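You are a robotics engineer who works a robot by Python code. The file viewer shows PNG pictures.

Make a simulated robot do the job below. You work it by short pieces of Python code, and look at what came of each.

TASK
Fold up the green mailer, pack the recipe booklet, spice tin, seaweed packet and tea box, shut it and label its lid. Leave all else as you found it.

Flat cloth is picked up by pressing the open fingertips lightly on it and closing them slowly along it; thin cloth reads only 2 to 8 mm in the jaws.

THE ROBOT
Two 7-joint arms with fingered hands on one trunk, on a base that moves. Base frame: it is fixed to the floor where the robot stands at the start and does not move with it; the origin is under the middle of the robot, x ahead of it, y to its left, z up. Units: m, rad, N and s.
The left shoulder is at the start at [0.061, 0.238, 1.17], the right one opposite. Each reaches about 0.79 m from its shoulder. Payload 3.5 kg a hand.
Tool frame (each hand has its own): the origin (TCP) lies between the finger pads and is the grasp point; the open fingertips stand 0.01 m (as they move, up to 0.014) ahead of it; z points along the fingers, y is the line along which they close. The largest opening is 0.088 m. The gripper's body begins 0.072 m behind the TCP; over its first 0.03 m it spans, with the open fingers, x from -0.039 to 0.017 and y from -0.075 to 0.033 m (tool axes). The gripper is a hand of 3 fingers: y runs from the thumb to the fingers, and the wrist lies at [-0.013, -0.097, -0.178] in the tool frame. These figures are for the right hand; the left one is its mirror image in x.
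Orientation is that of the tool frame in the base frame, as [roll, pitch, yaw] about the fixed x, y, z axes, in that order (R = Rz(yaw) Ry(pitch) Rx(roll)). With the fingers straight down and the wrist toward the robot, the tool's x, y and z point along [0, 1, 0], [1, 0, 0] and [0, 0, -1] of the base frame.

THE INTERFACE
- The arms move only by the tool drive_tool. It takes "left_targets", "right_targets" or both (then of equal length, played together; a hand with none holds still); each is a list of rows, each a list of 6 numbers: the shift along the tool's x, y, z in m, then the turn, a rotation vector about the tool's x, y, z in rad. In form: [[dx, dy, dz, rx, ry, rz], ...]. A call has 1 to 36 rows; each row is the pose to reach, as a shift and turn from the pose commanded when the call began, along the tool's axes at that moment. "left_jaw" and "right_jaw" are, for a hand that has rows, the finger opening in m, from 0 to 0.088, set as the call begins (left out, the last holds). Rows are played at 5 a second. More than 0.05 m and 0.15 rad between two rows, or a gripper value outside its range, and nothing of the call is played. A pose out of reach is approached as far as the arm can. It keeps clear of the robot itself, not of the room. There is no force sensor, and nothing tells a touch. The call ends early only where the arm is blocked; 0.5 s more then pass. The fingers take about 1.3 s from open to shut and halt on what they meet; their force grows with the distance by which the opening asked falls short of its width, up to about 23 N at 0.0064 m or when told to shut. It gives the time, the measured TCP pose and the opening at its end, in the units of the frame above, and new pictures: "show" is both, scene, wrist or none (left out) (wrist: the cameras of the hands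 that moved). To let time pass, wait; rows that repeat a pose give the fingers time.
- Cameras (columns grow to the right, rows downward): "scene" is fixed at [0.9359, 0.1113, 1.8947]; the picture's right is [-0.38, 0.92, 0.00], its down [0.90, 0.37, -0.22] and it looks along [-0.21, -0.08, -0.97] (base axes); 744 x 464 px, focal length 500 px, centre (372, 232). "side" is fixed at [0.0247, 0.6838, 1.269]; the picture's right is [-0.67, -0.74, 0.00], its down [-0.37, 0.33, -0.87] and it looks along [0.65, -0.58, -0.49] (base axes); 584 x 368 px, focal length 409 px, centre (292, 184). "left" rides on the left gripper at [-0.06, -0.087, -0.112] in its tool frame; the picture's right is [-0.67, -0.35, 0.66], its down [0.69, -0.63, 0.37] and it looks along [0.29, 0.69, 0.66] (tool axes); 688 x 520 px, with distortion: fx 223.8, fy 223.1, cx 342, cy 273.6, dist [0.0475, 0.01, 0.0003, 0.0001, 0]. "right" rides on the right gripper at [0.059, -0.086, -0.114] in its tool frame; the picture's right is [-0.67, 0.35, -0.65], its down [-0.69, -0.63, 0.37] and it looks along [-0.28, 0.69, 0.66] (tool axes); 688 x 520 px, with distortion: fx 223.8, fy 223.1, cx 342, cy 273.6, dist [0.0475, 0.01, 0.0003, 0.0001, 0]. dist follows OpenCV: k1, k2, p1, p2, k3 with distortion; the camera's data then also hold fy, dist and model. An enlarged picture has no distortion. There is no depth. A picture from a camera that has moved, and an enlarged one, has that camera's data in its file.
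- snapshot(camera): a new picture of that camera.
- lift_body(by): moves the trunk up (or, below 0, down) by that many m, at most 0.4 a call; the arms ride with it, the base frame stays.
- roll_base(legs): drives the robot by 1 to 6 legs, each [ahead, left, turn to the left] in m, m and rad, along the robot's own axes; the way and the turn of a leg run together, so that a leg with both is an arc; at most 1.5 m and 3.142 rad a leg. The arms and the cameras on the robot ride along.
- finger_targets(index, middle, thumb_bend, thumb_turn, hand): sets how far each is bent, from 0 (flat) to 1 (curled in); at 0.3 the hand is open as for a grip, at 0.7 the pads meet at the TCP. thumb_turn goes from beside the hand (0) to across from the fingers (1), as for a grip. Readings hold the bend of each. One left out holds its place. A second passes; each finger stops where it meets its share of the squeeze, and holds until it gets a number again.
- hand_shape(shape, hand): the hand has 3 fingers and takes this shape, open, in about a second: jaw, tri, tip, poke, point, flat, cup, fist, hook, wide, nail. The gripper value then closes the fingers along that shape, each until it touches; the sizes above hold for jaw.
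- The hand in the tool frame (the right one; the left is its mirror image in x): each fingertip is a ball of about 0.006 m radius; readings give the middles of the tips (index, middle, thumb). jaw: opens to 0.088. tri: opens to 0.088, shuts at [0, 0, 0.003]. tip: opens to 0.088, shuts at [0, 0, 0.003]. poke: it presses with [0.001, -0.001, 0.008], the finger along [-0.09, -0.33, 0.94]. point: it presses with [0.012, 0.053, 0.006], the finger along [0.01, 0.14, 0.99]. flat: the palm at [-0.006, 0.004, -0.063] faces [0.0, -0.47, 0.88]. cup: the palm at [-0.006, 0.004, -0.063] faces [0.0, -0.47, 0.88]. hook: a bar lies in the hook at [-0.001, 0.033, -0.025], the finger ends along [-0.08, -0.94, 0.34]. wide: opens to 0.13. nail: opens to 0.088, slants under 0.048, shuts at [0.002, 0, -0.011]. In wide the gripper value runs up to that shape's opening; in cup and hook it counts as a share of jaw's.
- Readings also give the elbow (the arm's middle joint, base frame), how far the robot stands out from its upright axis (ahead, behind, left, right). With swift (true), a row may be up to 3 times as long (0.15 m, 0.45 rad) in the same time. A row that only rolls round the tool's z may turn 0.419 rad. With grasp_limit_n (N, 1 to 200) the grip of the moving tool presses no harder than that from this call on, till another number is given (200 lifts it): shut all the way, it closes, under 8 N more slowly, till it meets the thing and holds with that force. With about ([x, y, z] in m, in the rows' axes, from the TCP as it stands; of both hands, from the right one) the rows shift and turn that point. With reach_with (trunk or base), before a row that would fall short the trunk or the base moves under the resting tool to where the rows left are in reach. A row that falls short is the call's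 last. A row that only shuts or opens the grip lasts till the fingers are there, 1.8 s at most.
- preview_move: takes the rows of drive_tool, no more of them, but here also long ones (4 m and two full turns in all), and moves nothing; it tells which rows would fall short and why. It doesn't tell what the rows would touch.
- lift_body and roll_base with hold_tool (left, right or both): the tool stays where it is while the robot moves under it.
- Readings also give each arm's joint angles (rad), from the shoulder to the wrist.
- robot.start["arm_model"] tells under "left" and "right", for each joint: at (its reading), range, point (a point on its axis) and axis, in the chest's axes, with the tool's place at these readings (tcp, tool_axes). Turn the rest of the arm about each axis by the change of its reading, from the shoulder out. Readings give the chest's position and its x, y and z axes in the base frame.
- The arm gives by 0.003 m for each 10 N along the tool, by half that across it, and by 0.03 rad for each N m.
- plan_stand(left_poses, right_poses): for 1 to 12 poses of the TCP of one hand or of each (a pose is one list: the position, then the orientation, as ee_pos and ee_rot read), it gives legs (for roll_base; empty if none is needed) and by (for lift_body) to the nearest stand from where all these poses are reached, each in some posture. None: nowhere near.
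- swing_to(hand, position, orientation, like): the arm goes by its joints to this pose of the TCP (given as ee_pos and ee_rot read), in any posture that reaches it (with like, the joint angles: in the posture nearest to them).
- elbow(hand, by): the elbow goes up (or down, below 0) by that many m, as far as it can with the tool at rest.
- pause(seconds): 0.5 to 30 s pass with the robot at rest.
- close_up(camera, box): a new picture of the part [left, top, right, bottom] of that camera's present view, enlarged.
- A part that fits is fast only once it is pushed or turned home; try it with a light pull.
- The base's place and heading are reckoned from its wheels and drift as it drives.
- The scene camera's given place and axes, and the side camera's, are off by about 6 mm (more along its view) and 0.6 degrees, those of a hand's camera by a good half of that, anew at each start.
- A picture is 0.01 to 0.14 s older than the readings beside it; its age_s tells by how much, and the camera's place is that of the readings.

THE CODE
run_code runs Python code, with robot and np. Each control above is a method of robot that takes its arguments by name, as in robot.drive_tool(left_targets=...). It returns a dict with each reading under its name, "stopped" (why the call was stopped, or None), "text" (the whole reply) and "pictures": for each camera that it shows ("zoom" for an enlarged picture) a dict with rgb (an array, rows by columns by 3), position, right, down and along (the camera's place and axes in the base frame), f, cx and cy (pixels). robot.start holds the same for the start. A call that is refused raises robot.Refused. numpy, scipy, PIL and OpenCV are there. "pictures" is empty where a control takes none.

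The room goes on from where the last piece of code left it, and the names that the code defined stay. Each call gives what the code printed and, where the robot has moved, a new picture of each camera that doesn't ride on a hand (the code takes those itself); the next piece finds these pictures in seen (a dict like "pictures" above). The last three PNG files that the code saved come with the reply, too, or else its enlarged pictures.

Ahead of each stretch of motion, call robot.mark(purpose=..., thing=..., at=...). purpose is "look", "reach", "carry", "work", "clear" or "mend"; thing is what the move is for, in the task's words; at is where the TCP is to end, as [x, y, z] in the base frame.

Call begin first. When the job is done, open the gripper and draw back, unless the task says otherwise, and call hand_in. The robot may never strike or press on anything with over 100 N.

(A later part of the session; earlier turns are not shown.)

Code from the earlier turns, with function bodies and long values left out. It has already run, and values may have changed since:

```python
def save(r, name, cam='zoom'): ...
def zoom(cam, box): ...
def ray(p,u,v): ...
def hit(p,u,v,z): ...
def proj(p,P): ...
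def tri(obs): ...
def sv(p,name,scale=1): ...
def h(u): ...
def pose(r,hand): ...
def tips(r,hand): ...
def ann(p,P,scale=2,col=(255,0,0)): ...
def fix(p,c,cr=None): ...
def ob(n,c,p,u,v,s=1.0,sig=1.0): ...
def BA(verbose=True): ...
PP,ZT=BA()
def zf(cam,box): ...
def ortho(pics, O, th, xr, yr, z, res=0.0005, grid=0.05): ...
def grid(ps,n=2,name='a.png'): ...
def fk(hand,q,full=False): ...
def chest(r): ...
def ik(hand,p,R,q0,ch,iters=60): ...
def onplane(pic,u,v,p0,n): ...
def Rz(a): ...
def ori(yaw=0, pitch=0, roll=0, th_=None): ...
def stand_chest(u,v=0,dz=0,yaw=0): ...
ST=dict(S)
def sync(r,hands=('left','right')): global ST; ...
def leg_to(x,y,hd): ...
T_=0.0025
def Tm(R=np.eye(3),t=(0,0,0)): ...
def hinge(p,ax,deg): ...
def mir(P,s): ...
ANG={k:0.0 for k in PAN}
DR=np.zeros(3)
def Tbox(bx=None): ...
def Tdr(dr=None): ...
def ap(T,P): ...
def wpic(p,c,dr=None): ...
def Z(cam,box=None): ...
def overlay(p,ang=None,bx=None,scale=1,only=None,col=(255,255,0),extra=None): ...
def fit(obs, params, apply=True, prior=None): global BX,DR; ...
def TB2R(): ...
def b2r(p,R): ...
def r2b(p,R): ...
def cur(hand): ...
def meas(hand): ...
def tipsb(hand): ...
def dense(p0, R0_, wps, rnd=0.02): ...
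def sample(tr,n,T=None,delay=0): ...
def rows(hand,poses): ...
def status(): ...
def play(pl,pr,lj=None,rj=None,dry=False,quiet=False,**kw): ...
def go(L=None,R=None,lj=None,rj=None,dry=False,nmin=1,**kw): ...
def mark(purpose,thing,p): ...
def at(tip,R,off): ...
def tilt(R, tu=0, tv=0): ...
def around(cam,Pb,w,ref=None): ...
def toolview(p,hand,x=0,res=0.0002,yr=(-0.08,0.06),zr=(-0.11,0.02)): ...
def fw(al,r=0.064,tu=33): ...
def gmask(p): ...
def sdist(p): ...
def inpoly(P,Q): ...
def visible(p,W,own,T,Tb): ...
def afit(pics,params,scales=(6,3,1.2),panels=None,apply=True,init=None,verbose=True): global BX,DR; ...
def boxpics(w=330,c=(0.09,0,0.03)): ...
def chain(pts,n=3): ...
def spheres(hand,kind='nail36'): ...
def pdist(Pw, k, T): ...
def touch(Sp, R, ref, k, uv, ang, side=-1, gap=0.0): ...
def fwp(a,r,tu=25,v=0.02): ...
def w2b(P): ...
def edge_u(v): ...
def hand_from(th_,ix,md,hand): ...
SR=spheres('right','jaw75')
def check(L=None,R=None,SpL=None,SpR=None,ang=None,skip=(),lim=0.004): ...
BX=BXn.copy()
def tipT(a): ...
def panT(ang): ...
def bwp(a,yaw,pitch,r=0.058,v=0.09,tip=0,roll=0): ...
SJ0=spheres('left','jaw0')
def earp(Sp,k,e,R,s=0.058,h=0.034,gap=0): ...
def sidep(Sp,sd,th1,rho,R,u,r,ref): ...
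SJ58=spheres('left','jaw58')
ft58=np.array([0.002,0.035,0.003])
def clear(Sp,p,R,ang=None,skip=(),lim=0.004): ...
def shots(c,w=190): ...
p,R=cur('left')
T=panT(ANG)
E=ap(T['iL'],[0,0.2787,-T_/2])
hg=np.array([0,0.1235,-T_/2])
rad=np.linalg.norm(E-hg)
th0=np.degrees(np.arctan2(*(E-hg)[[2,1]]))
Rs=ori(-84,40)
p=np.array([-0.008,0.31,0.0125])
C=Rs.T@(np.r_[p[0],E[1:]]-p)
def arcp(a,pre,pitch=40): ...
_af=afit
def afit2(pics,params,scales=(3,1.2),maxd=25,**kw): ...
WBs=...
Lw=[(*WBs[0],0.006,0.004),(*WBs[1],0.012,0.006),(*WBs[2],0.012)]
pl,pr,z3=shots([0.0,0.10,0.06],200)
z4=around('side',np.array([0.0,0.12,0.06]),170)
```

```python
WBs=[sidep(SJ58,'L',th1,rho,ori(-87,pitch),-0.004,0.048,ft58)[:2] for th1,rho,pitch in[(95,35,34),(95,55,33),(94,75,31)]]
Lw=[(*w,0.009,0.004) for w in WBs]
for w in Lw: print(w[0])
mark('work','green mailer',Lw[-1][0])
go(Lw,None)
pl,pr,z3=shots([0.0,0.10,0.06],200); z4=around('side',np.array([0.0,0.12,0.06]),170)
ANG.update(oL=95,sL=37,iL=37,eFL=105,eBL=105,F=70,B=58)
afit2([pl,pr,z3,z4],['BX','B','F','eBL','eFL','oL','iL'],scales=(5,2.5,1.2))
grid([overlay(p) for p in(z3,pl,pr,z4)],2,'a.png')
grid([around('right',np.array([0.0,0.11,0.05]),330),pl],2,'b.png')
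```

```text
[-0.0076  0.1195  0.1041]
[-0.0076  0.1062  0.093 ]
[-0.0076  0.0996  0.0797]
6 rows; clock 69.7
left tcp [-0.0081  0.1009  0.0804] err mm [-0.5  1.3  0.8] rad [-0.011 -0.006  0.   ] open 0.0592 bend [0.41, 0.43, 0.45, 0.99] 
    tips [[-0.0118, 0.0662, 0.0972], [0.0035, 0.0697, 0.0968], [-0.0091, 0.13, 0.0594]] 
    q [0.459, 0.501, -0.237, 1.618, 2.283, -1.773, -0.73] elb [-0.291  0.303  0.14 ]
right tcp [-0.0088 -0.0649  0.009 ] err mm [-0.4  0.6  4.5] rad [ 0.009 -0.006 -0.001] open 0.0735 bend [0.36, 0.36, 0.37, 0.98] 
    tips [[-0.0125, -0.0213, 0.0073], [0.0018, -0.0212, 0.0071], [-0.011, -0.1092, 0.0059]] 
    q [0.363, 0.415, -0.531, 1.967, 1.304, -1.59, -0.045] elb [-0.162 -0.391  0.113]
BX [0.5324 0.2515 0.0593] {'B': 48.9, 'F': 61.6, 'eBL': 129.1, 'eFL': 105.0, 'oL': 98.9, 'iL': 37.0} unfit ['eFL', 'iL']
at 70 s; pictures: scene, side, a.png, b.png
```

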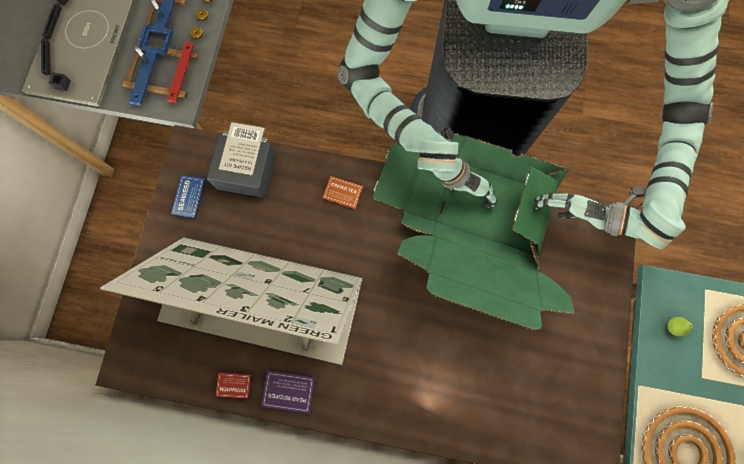

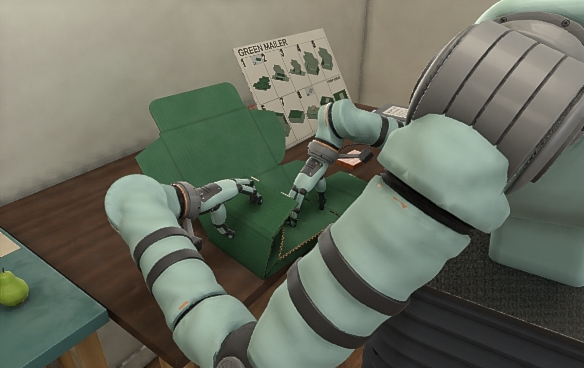

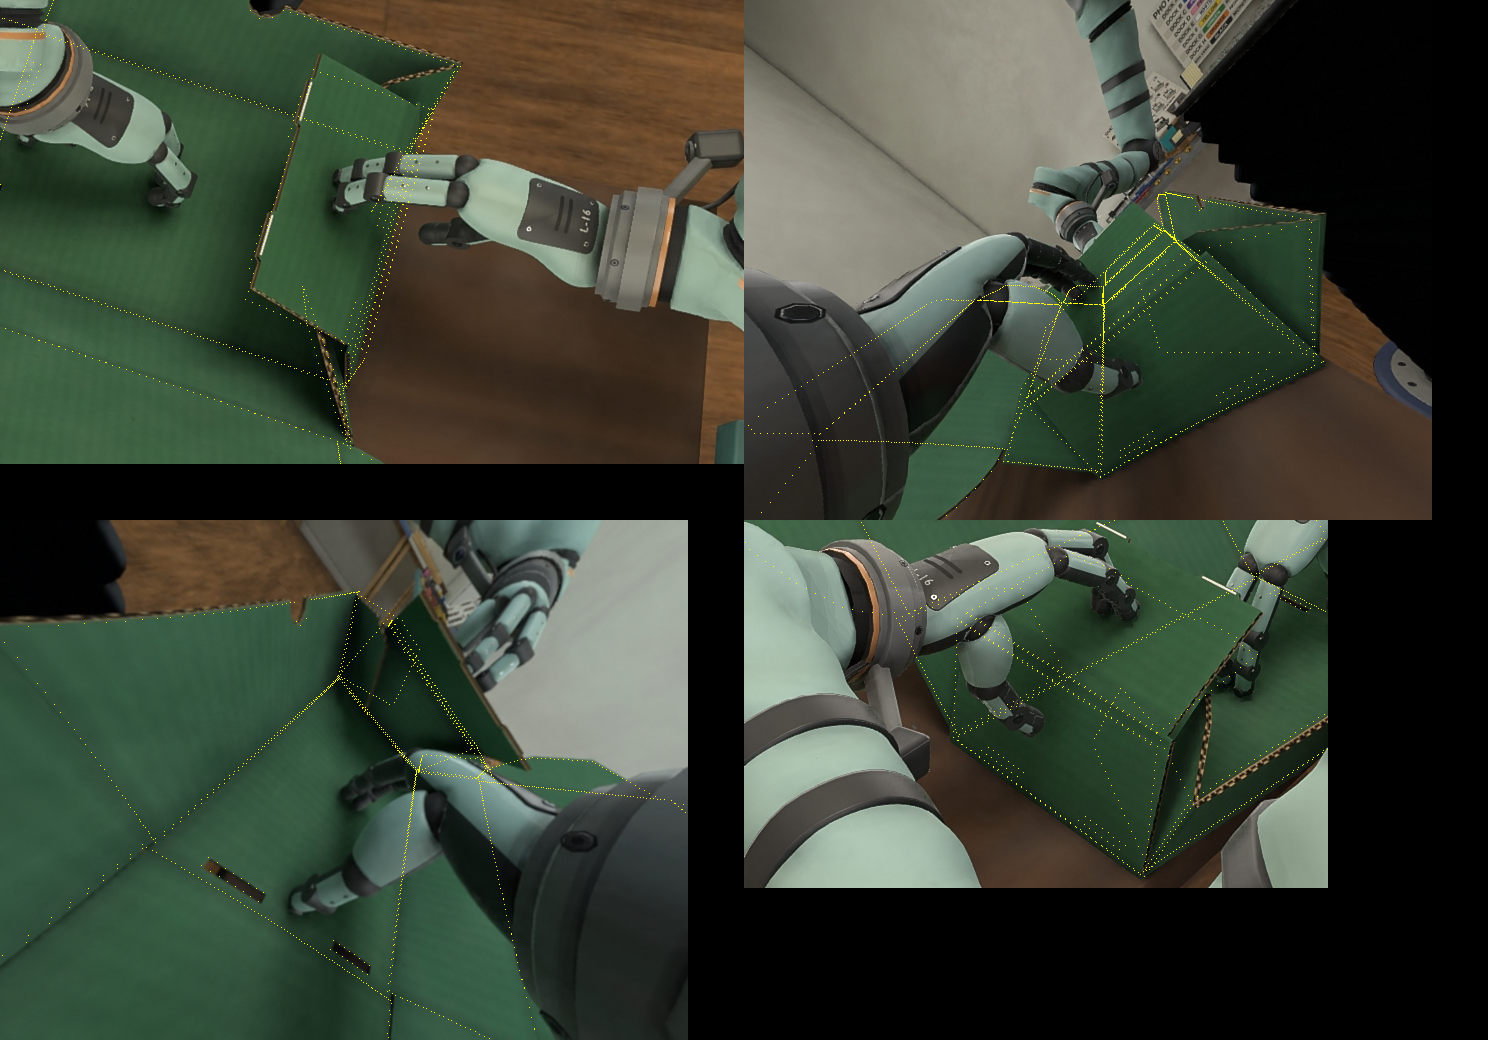

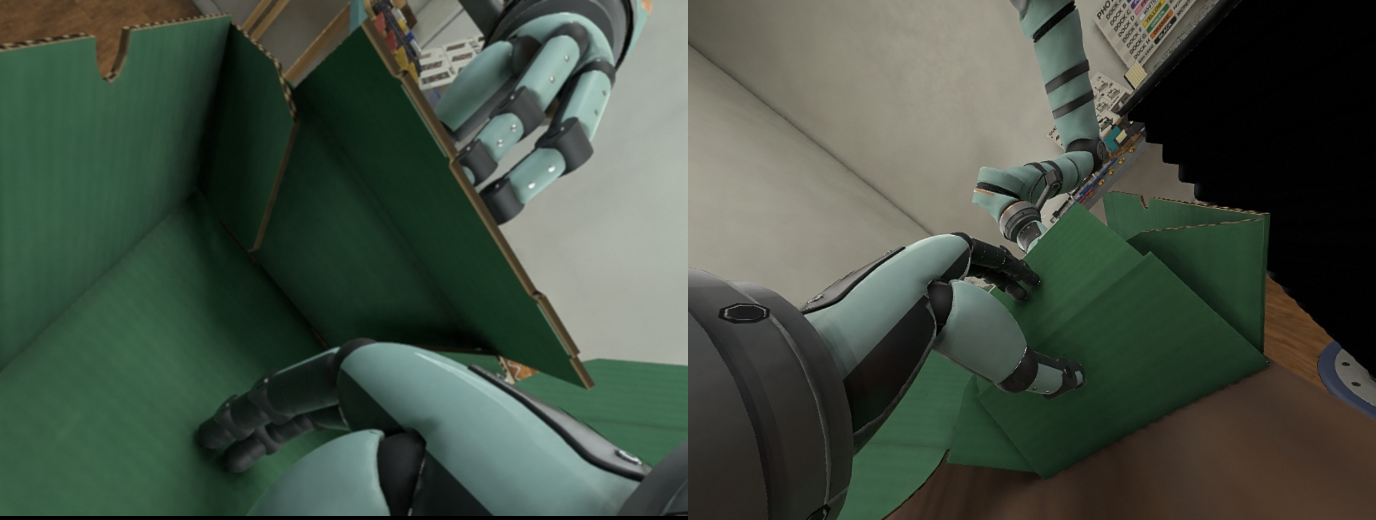

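```python
ANG.update(oL=52,sL=14,iL=14,eFL=67,eBL=67,F=63,B=49)
SJ50=spheres('left','jaw50')
Rlh=ori(-68,0.5); plh=np.array([-0.005,0.05,0.0045])
Lw=[((-0.008,0.135,0.118),ori(-87,30),0.015,0.015),((-0.008,0.165,0.165),ori(-84,22),0.03,0.02),((-0.008,0.13,0.19),ori(-78,12),0.04,0.03),((-0.005,0.055,0.14),ori(-70,2),0.04,0.04),(plh+[0,0,0.02],Rlh,0.035,0.005),(plh,Rlh,0.007)]
check(Lw,None,SJ50,SR,skip=('base','table'),lim=0.008)
def trunk_d(Sp,p,R):
    W=ap(TB2R(),p+Sp[:,:3]@R.T); x,y,hd=ST['robot x, y, heading']; Q=(W-[x,y,0])@Rz(hd)
    q=np.abs(Q[:,:2])-[0.085,0.065]; d=np.linalg.norm(np.maximum(q,0),axis=1)-0.08-Sp[:,3]; return round(float(d.min()),3),int(d.argmin())
SR0=spheres('right','jaw0'); q=np.array(ST['right_joint angles']); chb=r2b(*chest(ST))
EFr=[(0,88,15,12,.036),(25,88,15,10,.032),(50,88,18,8,.028),(75,90,20,5,.026),(100,92,22,0,.024),(122,95,20,-8,.024),(143,98,18,-14,.024)]
WFr=[earp(SR0,'eFR',e,tilt(ori(yaw,pitch),tu),s=0.062,h=h_) for e,yaw,pitch,tu,h_ in EFr]
EBr=[(0,78,24,-8,.036),(25,78,22,-8,.032),(50,78,22,-5,.028),(75,75,22,0,.026),(100,72,22,0,.026),(122,66,20,5,.026),(143,60,18,10,.026)]
WBr=[earp(SR0,'eBR',e,tilt(ori(yaw,pitch),tu),s=0.062,h=h_) for e,yaw,pitch,tu,h_ in EBr]
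for k,E_,W_ in(('eFR',EFr,WFr),('eBR',EBr,WBr)):
    for e,(p,R) in zip(E_,W_):
        q,er,P=ik('right',p,R,q,chb,100); print(k,e[0],p,clear(SR0,p,R,{k:e[0]},lim=0.006),trunk_d(SR0,p,R),round(er,4),np.round(q,2))
print('board',w2b([[0.8044,0.0299,0.78],[0.9517,0.0561,1.0469]]),'tea',w2b([PP['teaA'],PP['teaD']]))
```

```text
0 L {'iL': (-5.4, 35)} R {}
1 L {'iL': (1.4, 0)} R {}
2 L {'iL': (0.3, 1)} R {}
3 L {'iL': (-1.1, 1)} R {}
4 L {'iL': (-3.3, 2)} R {}
5 L {'iL': (-3.3, 3)} R {}
6 L {'iL': (-5.3, 3)} R {}
7 L {'iL': (-5.3, 4)} R {}
8 L {'iL': (-5.0, 6)} R {}
9 L {'iL': (-4.9, 9)} R {}
10 L {'iL': (5.0, 9)} R {}
rows 16 hand-hand min 0.023
eFR 0 [-0.1198 -0.1833  0.0215] {'eFR': (0.0, 23)} (0.062, 10) 0.0001 [-0.36  0.69 -0.29  2.4   1.33 -1.06 -0.73]
eFR 25 [-0.0986 -0.1921  0.0278] {'eFR': (0.0, 23)} (0.087, 10) 0.0 [-0.29  0.74 -0.26  2.36  1.44 -1.09 -0.69]
eFR 50 [-0.0705 -0.189   0.0375] {'eFR': (0.0, 23)} (0.116, 10) 0.0001 [-0.19  0.78 -0.24  2.29  1.59 -1.09 -0.7 ]
eFR 75 [-0.0449 -0.1677  0.0482] {'eFR': (0.0, 23)} (0.135, 38) 0.0001 [-0.02  0.78 -0.29  2.2   1.69 -1.13 -0.64]
eFR 100 [-0.0329 -0.1272  0.0519] {'eFR': (0.0, 13)} (0.133, 38) 0.0001 [ 0.14  0.72 -0.38  2.11  1.73 -1.17 -0.55]
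eFR 122 [-0.0362 -0.1001  0.05  ] {'eFR': (0.0, 19)} (0.134, 38) 0.0001 [ 0.28  0.7  -0.48  2.02  1.8  -1.23 -0.42]
eFR 143 [-0.0467 -0.0796  0.0444] {'eFR': (0.0, 19)} (0.132, 38) 0.0 [ 0.36  0.66 -0.56  1.94  1.86 -1.28 -0.37]
eBR 0 [ 0.1309 -0.1837  0.0042] {'eBR': (0.0, 12), 'table': (-4.9, 9)} (0.279, 38) 0.0 [ 0.4   0.66 -0.29  1.42  2.01 -1.22 -0.77]
eBR 25 [ 0.1038 -0.1923  0.0225] {'eBR': (0.0, 13)} (0.259, 38) 0.0 [ 0.33  0.74 -0.29  1.61  1.97 -1.2  -0.65]
eBR 50 [ 0.0776 -0.1868  0.0399] {'eBR': (0.0, 13)} (0.229, 38) 0.0 [ 0.25  0.78 -0.27  1.79  1.89 -1.13 -0.59]
eBR 75 [ 0.0556 -0.1624  0.0561] {'eBR': (0.0, 23)} (0.185, 38) 0.0 [ 0.18  0.76 -0.29  1.98  1.64 -1.01 -0.46]
eBR 100 [ 0.0471 -0.1297  0.0634] {'eBR': (0.0, 23)} (0.156, 38) 0.0001 [ 0.2   0.71 -0.35  2.05  1.43 -0.99 -0.26]
eBR 122 [ 0.0504 -0.0998  0.0602] {'eBR': (0.0, 26)} (0.131, 38) 0.0 [ 0.2   0.57 -0.39  2.1   1.09 -1.01 -0.08]
eBR 143 [ 0.0599 -0.0789  0.0517] {'eBR': (0.0, 29)} (0.121, 38) 0.0002 [ 0.17  0.42 -0.41  2.08  0.81 -1.02 -0.02]
board [[ 0.2584 -0.2374 -0.0029]
 [ 0.407  -0.2199  0.264 ]] tea [[ 0.0573 -0.3073  0.0106]
 [ 0.1113 -0.3058  0.0105]]
at 70 s; pictures: none, as the robot has not moved
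```

```python
Lw[0]=((-0.008,0.14,0.112),ori(-87,32),0.015,0.015); Lw[1]=((-0.008,0.18,0.15),ori(-84,26),0.028,0.02); Lw[2]=((-0.008,0.15,0.195),ori(-78,12),0.04,0.03)
plh=np.array([-0.005,0.054,0.0045]); Lw[-2]=(plh+[0,0,0.02],Rlh,0.035,0.005); Lw[-1]=(plh,Rlh,0.007)
mark('mend','green mailer',plh)
go(Lw,None,lj=0.05)
pl,pr,z3=shots([0.0,0.10,0.06],240); z4=around('side',np.array([0.0,0.12,0.06]),170)
afit2([pl,pr,z3,z4],['BX','B','F','eBL','eFL','oL','iL'],scales=(5,2.5,1.2))
grid([overlay(p) for p in(z3,pl,pr,z4)],2,'a.png')
```

```text
17 rows; clock 73.6
left tcp [-0.0037  0.0534  0.009 ] err mm [ 1.3 -0.6  4.5] rad [-0.001 -0.003  0.002] open 0.0493 bend [0.47, 0.47, 0.49, 1.0] 
    tips [[0.0037, 0.0227, 0.0064], [0.0158, 0.0274, 0.0064], [-0.0143, 0.0837, 0.0071]] 
    q [0.501, 0.487, -0.585, 1.827, 1.447, -1.52, -0.171] elb [-0.28   0.29   0.139]
right tcp [-0.0077 -0.0651  0.009 ] err mm [-0.7  0.3  4.5] rad [ 0.012 -0.004 -0.003] open 0.0747 bend [0.36, 0.36, 0.36, 0.98] 
    tips [[-0.0114, -0.0215, 0.0074], [0.0029, -0.0215, 0.0072], [-0.01, -0.1091, 0.005]] 
    q [0.36, 0.414, -0.531, 1.962, 1.3, -1.585, -0.051] elb [-0.159 -0.393  0.116]
BX [0.5332 0.2526 0.0667] {'B': 47.5, 'F': 59.6, 'eBL': 72.1, 'eFL': 67.0, 'oL': 51.7, 'iL': -3.4} unfit ['eFL']
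at 74 s; pictures: scene, side, a.png
```

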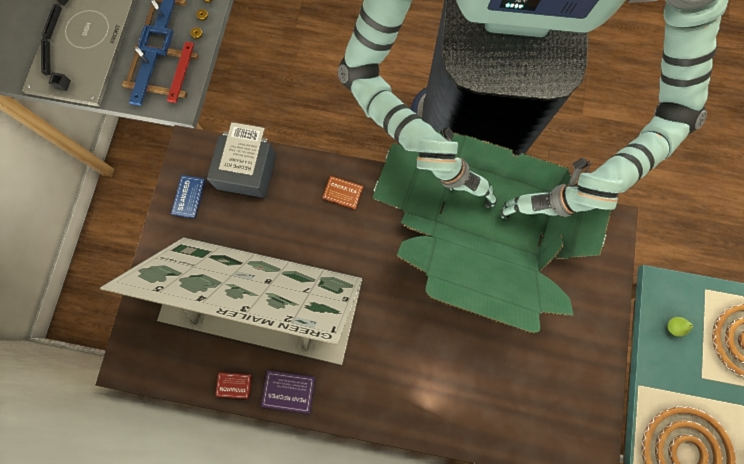

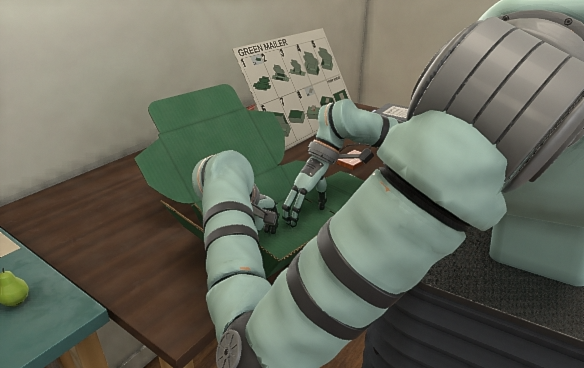

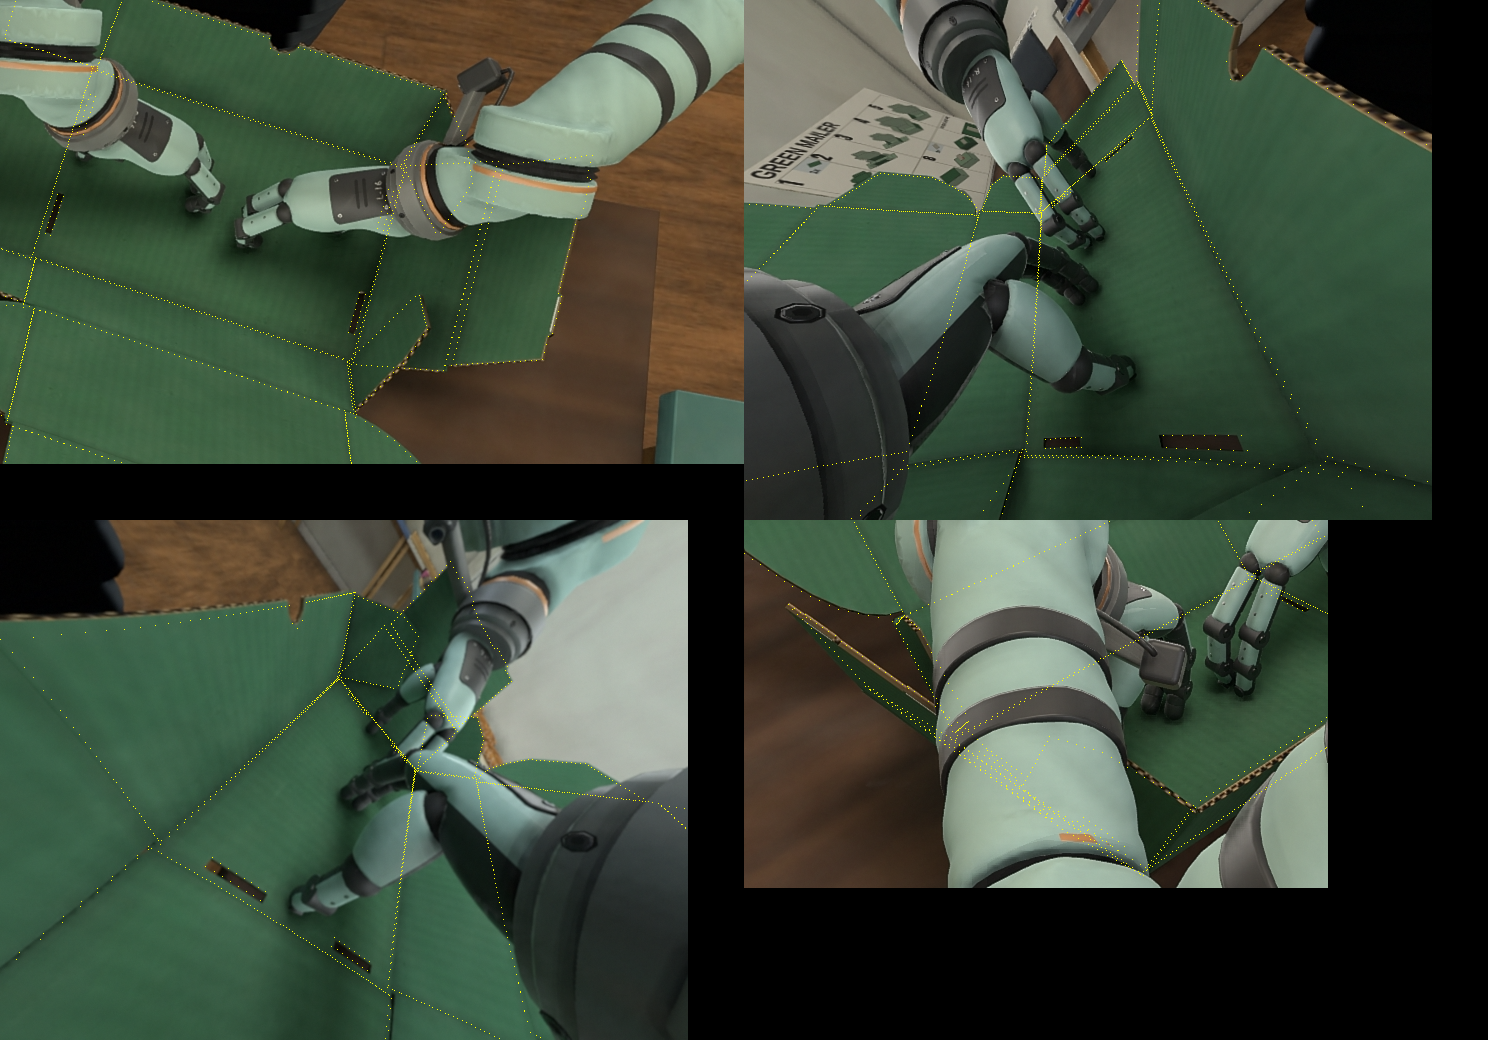

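```python
ANG.update(eFL=72,sL=6,iL=5)
EFr=[(0,88,15,14,.040),(25,88,15,12,.034),(50,88,18,8,.028),(75,90,20,5,.026),(100,92,22,0,.022),(122,95,20,-8,.02),(141,98,18,-14,.02)]
WFr=[earp(SR0,'eFR',e,tilt(ori(yaw,pitch),tu),s=0.062,h=h_) for e,yaw,pitch,tu,h_ in EFr]
EBr=[(0,80,24,-12,.050),(25,80,22,-10,.040),(50,78,22,-5,.030),(75,75,22,0,.026),(100,72,22,0,.022),(122,66,20,5,.02),(141,60,18,10,.02)]
WBr=[earp(SR0,'eBR',e,tilt(ori(yaw,pitch),tu),s=0.062,h=h_) for e,yaw,pitch,tu,h_ in EBr]
p,R=cur('right')
Rw0=[(p+[0,-0.004,0.022],R,0.02,0.012),((-0.03,-0.17,0.04),ori(84,10),0.03,0.03),((-0.075,-0.235,0.035),tilt(ori(87,14),8),0.03,0.02),((-0.132,-0.222,0.025),WFr[0][1],0.025,0.012),(WFr[0][0]+[-0.006,0,0],WFr[0][1],0.016,0.006)]
Rw1=Rw0+[(*w,0.02,0.008) for w in WFr[1:]]
check(None,Rw0,SJ50,SR0,lim=0.004,skip=('base',))
check(None,Rw1,SJ50,SR0,lim=0.004,skip=('base','eFR'))
print([np.round(w[0],3) for w in WBr])
go(None,Rw1,dry=True)
```

```text
rows 12 hand-hand min 0.045
0 L {} R {'table': (3.8, 9)}
rows 24 hand-hand min 0.045
[array([ 0.132, -0.184,  0.021]), array([ 0.109, -0.192,  0.028]), array([ 0.08 , -0.187,  0.041]), array([ 0.057, -0.163,  0.057]), array([ 0.046, -0.13 ,  0.061]), array([ 0.048, -0.1  ,  0.056]), array([ 0.056, -0.08 ,  0.049])]
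24 rows every row is in reach
right fingertips at the last pose, as now bent (base frame): [[0.477, 0.211, 0.84], [0.49, 0.215, 0.837], [0.493, 0.131, 0.81]]
at 74 s; pictures: scene, side
```

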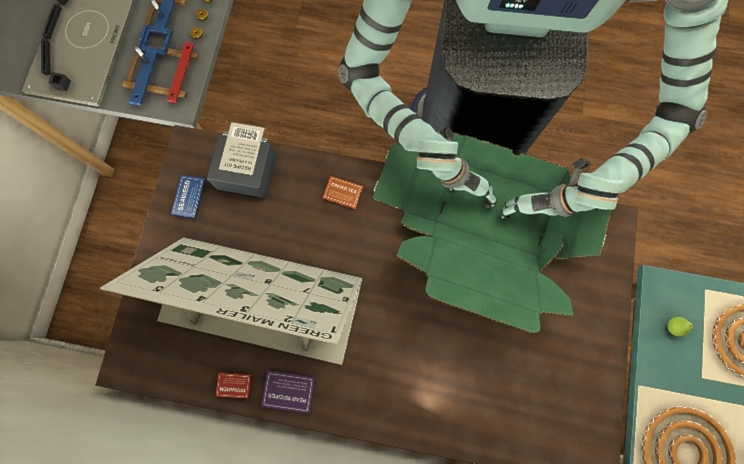

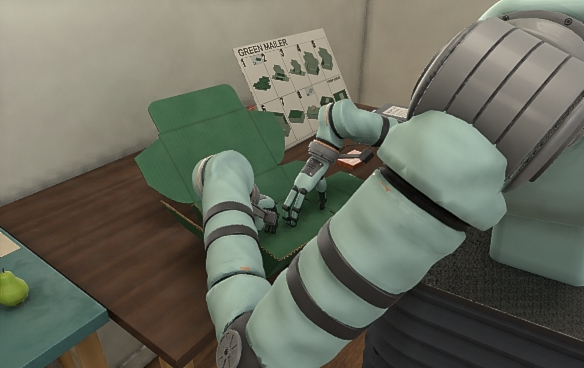

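```python
mark('work','green mailer',Rw1[-1][0])
go(None,Rw1,rj=0.0,quiet=True)
pl,pr,z3=shots([0.0,-0.08,0.04],220)
ANG.update(eFR=136)
afit2([pl,pr,z3],['BX','B','F','eFR'])
grid([overlay(p) for p in(z3,pl)],2,'a.png')
ANG.update(eFR=67)
EBr[0]=(0,80,24,-12,.046)
WBr=[earp(SR0,'eBR',e,tilt(ori(yaw,pitch),tu),s=0.062,h=h_) for e,yaw,pitch,tu,h_ in EBr]
Rw0=[(WFr[4][0]+[0.008,-0.002,0.002],ori(90,21),0.025,0.02),((0.0,-0.19,0.048),ori(86,22),0.035,0.03),((0.09,-0.238,0.032),tilt(ori(82,24),-8),0.035,0.02),((0.145,-0.222,0.022),WBr[0][1],0.025,0.012),(WBr[0][0]+[0.007,0,0],WBr[0][1],0.016,0.006)]
Rw1=Rw0+[(*w,0.02,0.008) for w in WBr[1:]]
check(None,Rw0,SJ50,SR0,lim=0.004,skip=('base','eFR'))
check(None,Rw1,SJ50,SR0,lim=0.004,skip=('base','eFR','eBR'))
go(None,Rw1,dry=True)
```

```text
BX [ 0.5267  0.2819 -0.1091] {'B': 47.2, 'F': 65.7, 'eFR': 136.0} unfit ['eFR']
rows 15 hand-hand min 0.076
rows 27 hand-hand min 0.062
27 rows every row is in reach
right fingertips at the last pose, as now bent (base frame): [[0.565, 0.2, 0.83], [0.576, 0.196, 0.832], [0.572, 0.198, 0.832]]
at 80 s; pictures: scene, side, a.png
```

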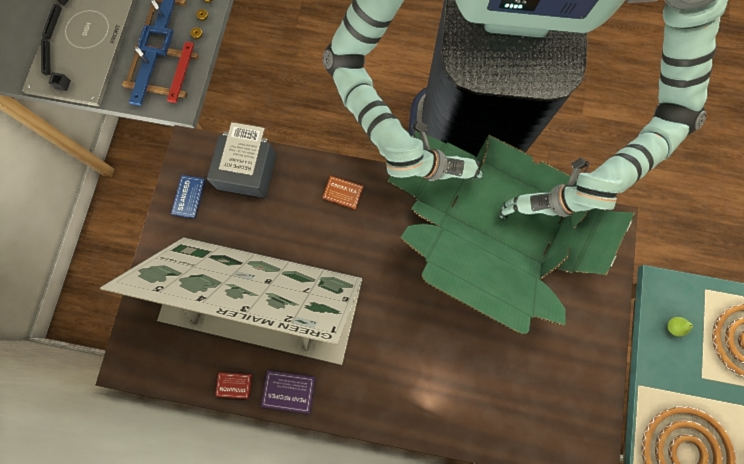

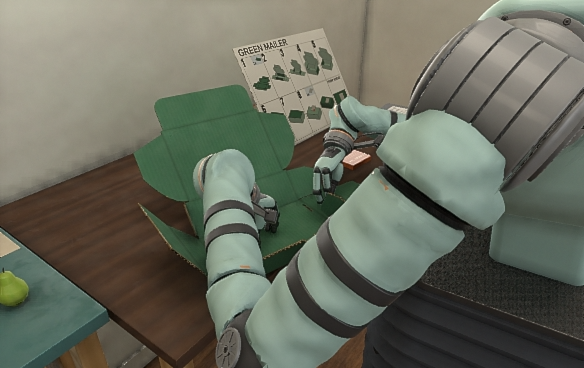

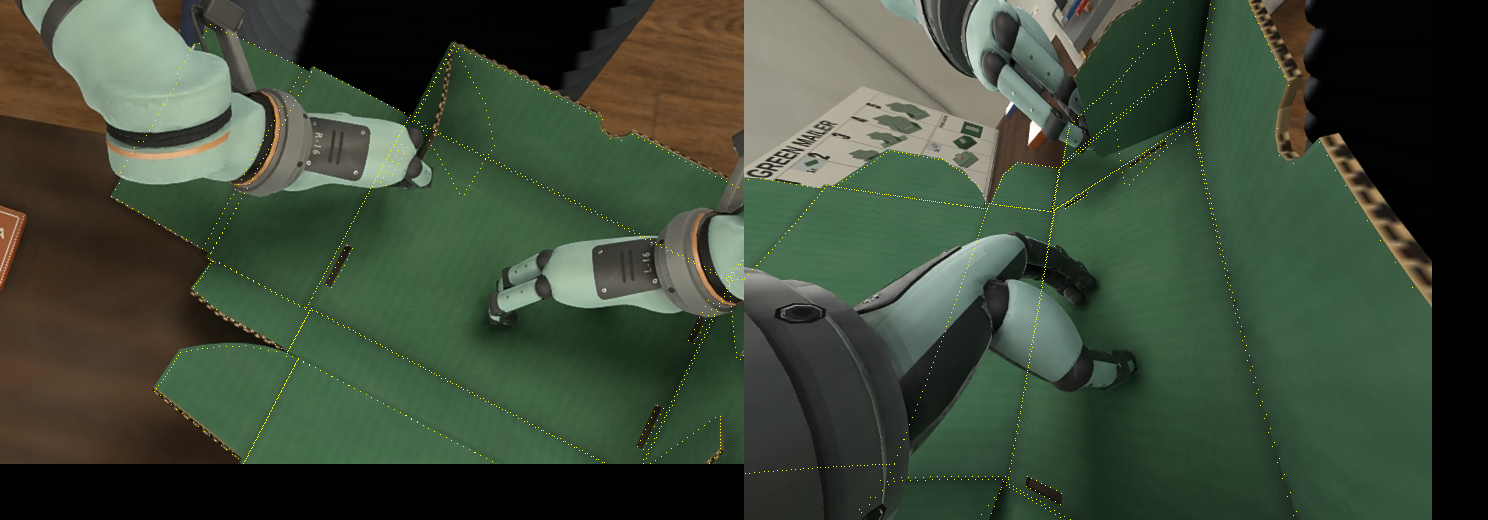

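```python
ANG.update(eFR=97)
pc=boxpics(420); z4=around('side',np.array([0.0,-0.05,0.04]),200)
afit2([pl,pr,z3,pc,z4],['BX','B','F','eFR','oL'],scales=(2.5,1.2))
status(); print(edge_u(0.12),edge_u(0),edge_u(-0.12),edge_u(-0.25)); T=panT(ANG); print(ap(np.linalg.inv(T['eFR']),tipsb('right')), clear(SR0,*meas('right'),lim=0.01))
c=meas('right')[0]
grid([overlay(pc),overlay(around('left',c,200)),overlay(around('right',c,260)),around('side',c,80)],2,'a.png')
```

```text
BX [ 0.5262  0.2819 -0.1093] {'B': 47.9, 'F': 66.3, 'eFR': 103.1, 'oL': 47.4} unfit []
left tcp [-0.0034  0.023   0.009 ] err mm [1.1 0.1 4.5] rad [0.001 0.002 0.002] open 0.0419 bend [0.52, 0.5, 0.5, 0.99] 
    tips [[0.0063, -0.002, 0.006], [0.0187, 0.0039, 0.006], [-0.0195, 0.0445, 0.0071]] 
    q [0.503, 0.49, -0.585, 1.831, 1.449, -1.524, -0.164] elb [-0.315  0.21   0.139]
right tcp [-0.0223 -0.1172  0.0434] err mm [-1.1 -0.9  0. ] rad [ 0.001 -0.002 -0.001] open 0.0 bend [0.71, 0.72, 0.7, 1.0] 
    tips [[-0.0281, -0.1171, 0.0421], [-0.014, -0.1149, 0.0394], [-0.0197, -0.1178, 0.0406]] 
    q [0.283, 0.522, -0.421, 1.946, 1.847, -1.497, -0.312] elb [-0.088 -0.485  0.124]
-0.10436247017582492 -0.06484920932038617 -0.025335948464947383 0.017470084128444613
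[[-0.0983 -0.1836 -0.0125]
 [-0.0902 -0.1957 -0.0131]
 [-0.0935 -0.1904 -0.0148]] {'eFR': (-3.5, 15)}
at 80 s; pictures: a.png
```

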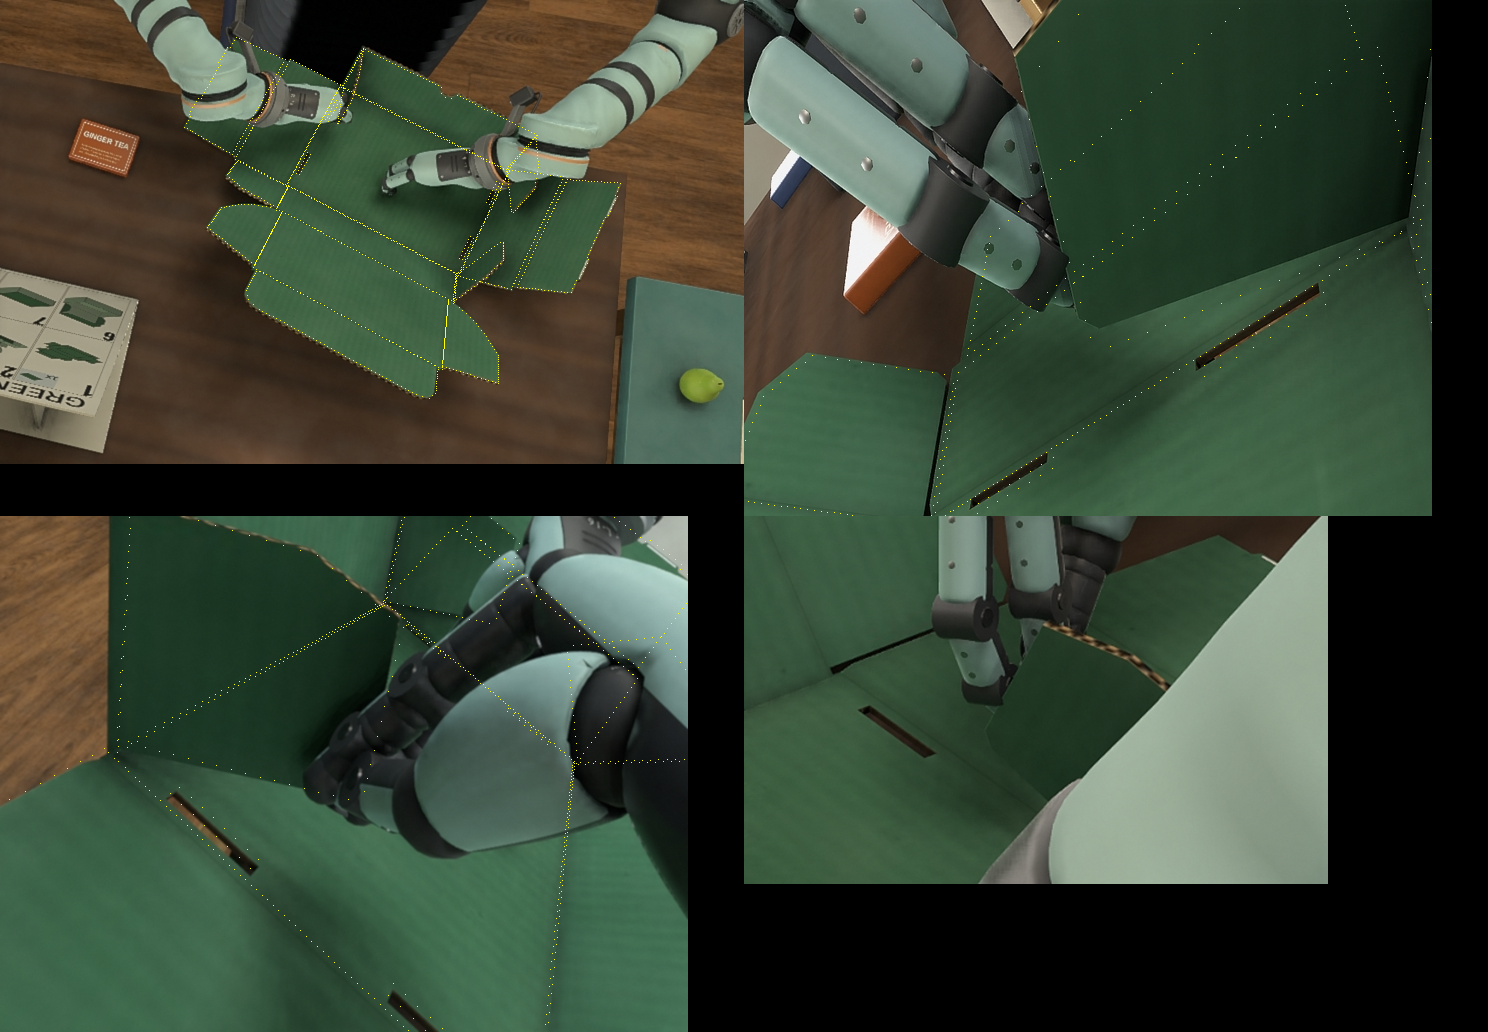

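```python
ANG.update(F=64)
WFr=[earp(SR0,'eFR',e,tilt(ori(yaw,pitch),tu),s=0.060,h=h_) for e,yaw,pitch,tu,h_ in [(104,106,19,-12,.02),(122,104,19,-12,.02),(141,104,18,-14,.02)]]
p,R=cur('left'); Lw=[(p+[0.0,0.008,-0.0025],R,0.005)]
Rw=[(*w,0.01,0.006) for w in WFr[1:]]
print(cur('right')[0],[w[0] for w in WFr])
tl=dense(*cur('left'),Lw); tr=dense(*cur('right'),Rw); nr=int(np.ceil(tr[0][-1])); n=nr+3
mark('work','green mailer',Rw[-1][0])
play(sample(tl,n,T=3),sample(tr,n,T=nr,delay=3),lj=0.082)
pl,pr,z3=shots([0.0,-0.05,0.04],240); ANG.update(eFR=135)
afit2([pl,pr,z3],['BX','B','F','eFR'])
grid([overlay(p) for p in(z3,pl)],2,'a.png')
```

```text
[-0.0211 -0.1164  0.0434] [array([-0.0307, -0.1244,  0.0469]), array([-0.0351, -0.1006,  0.0448]), array([-0.044 , -0.0828,  0.0404])]
8 rows; clock 82.4
left tcp [-0.0033  0.029   0.0081] err mm [ 1.1 -1.9  6.1] rad [-0.013 -0.013 -0.001] open 0.0757 bend [0.32, 0.34, 0.38, 0.98] 
    tips [[0.0169, -0.014, 0.007], [0.0273, -0.0052, 0.0053], [-0.0279, 0.0663, 0.0049]] 
    q [0.494, 0.497, -0.569, 1.82, 1.466, -1.504, -0.206] elb [-0.317  0.213  0.141]
right tcp [-0.0454 -0.0827  0.0413] err mm [-1.5  0.1  1. ] rad [-0.001 -0.002  0.002] open 0.0 bend [0.73, 0.71, 0.72, 1.0] 
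    tips [[-0.0504, -0.0876, 0.0398], [-0.0378, -0.0795, 0.037], [-0.0444, -0.0793, 0.0435]] 
    q [0.243, 0.414, -0.461, 1.983, 1.662, -1.428, -0.251] elb [-0.115 -0.463  0.105]
BX [ 0.5269  0.2818 -0.1199] {'B': 47.2, 'F': 57.4, 'eFR': 136.7} unfit []
at 84 s; pictures: scene, side, a.png
```

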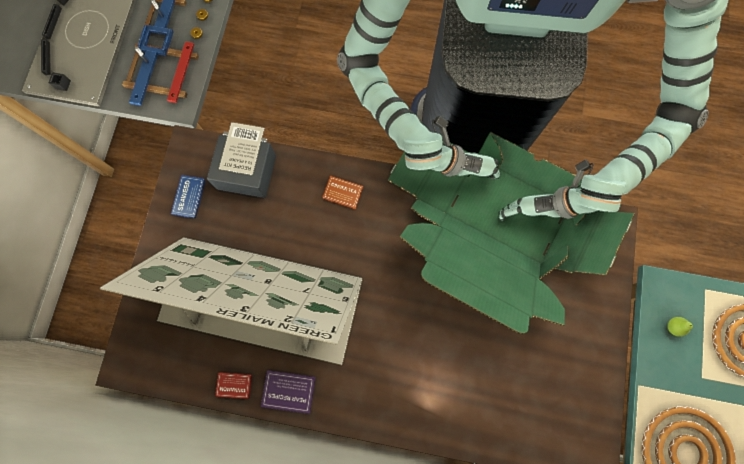

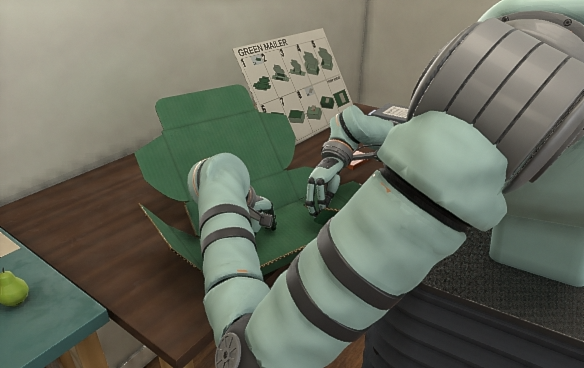

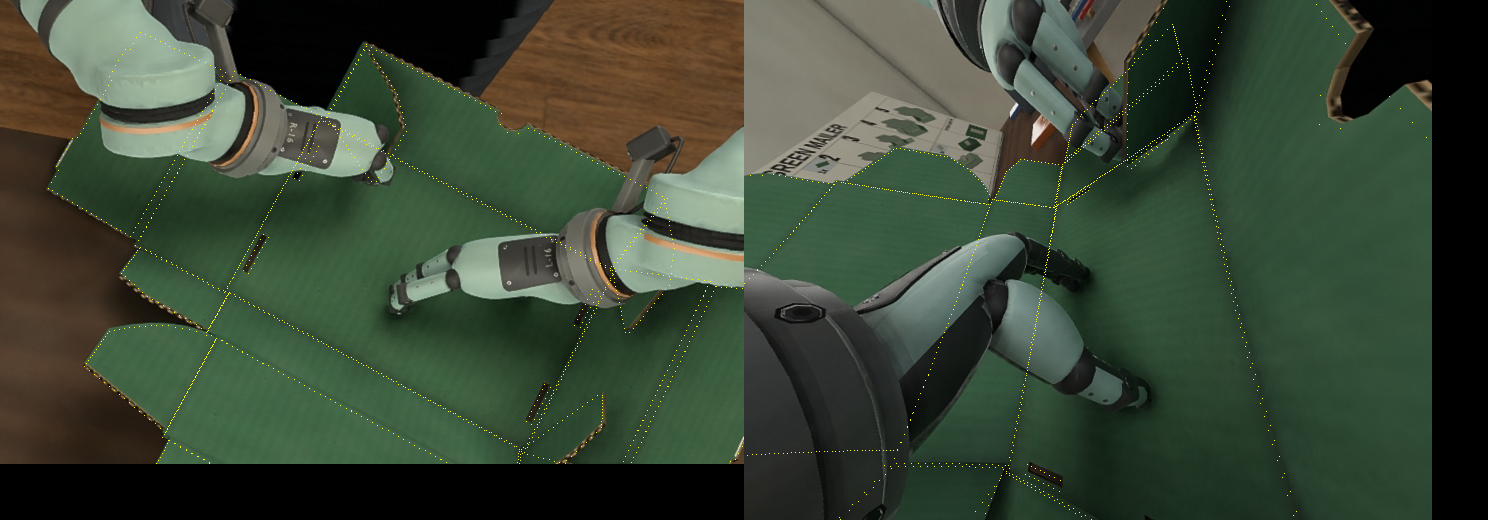

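```python
import inspect, time
print(status())
print(ANG, BX, DR)
a=Z('scene'); b=Z('side')
from PIL import Image
Image.fromarray(a['rgb']).save('a.png'); Image.fromarray(b['rgb']).save('b.png')
```

```text
left tcp [-0.0043  0.029   0.0081] err mm [ 1.2 -1.9  6.1] rad [-0.013 -0.013 -0.001] open 0.0757 bend [0.32, 0.34, 0.38, 0.98] 
    tips [[0.0164, -0.0138, 0.007], [0.0267, -0.0049, 0.0053], [-0.0293, 0.066, 0.0049]] 
    q [0.494, 0.497, -0.569, 1.82, 1.466, -1.504, -0.206] elb [-0.32   0.209  0.141]
right tcp [-0.0453 -0.0832  0.0413] err mm [-1.5  0.1  1. ] rad [-0.001 -0.002  0.002] open 0.0 bend [0.73, 0.71, 0.72, 1.0] 
    tips [[-0.0502, -0.0882, 0.0398], [-0.0376, -0.0799, 0.037], [-0.0443, -0.0797, 0.0435]] 
    q [0.243, 0.414, -0.461, 1.983, 1.662, -1.428, -0.251] elb [-0.111 -0.465  0.105]
None
{'base': 0.0, 'F': np.float64(57.37643827552502), 'B': np.float64(47.17477489771001), 'lid': 0.5, 'tuck': 0, 'eFL': 72, 'eBL': np.float64(72.05105910704575), 'oL': np.float64(47.43235943851242), 'sL': 6, 'iL': 5, 'fL': 0, 'eFR': np.float64(136.67480622601477), 'eBR': 0.0, 'oR': 0.0, 'sR': 0.0, 'iR': 0.0, 'fR': 0, 'tip': 0} [ 0.5269  0.2818 -0.1199] [-0.0042  0.0041  0.0116]
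at 87 s; pictures: a.png, b.png
```

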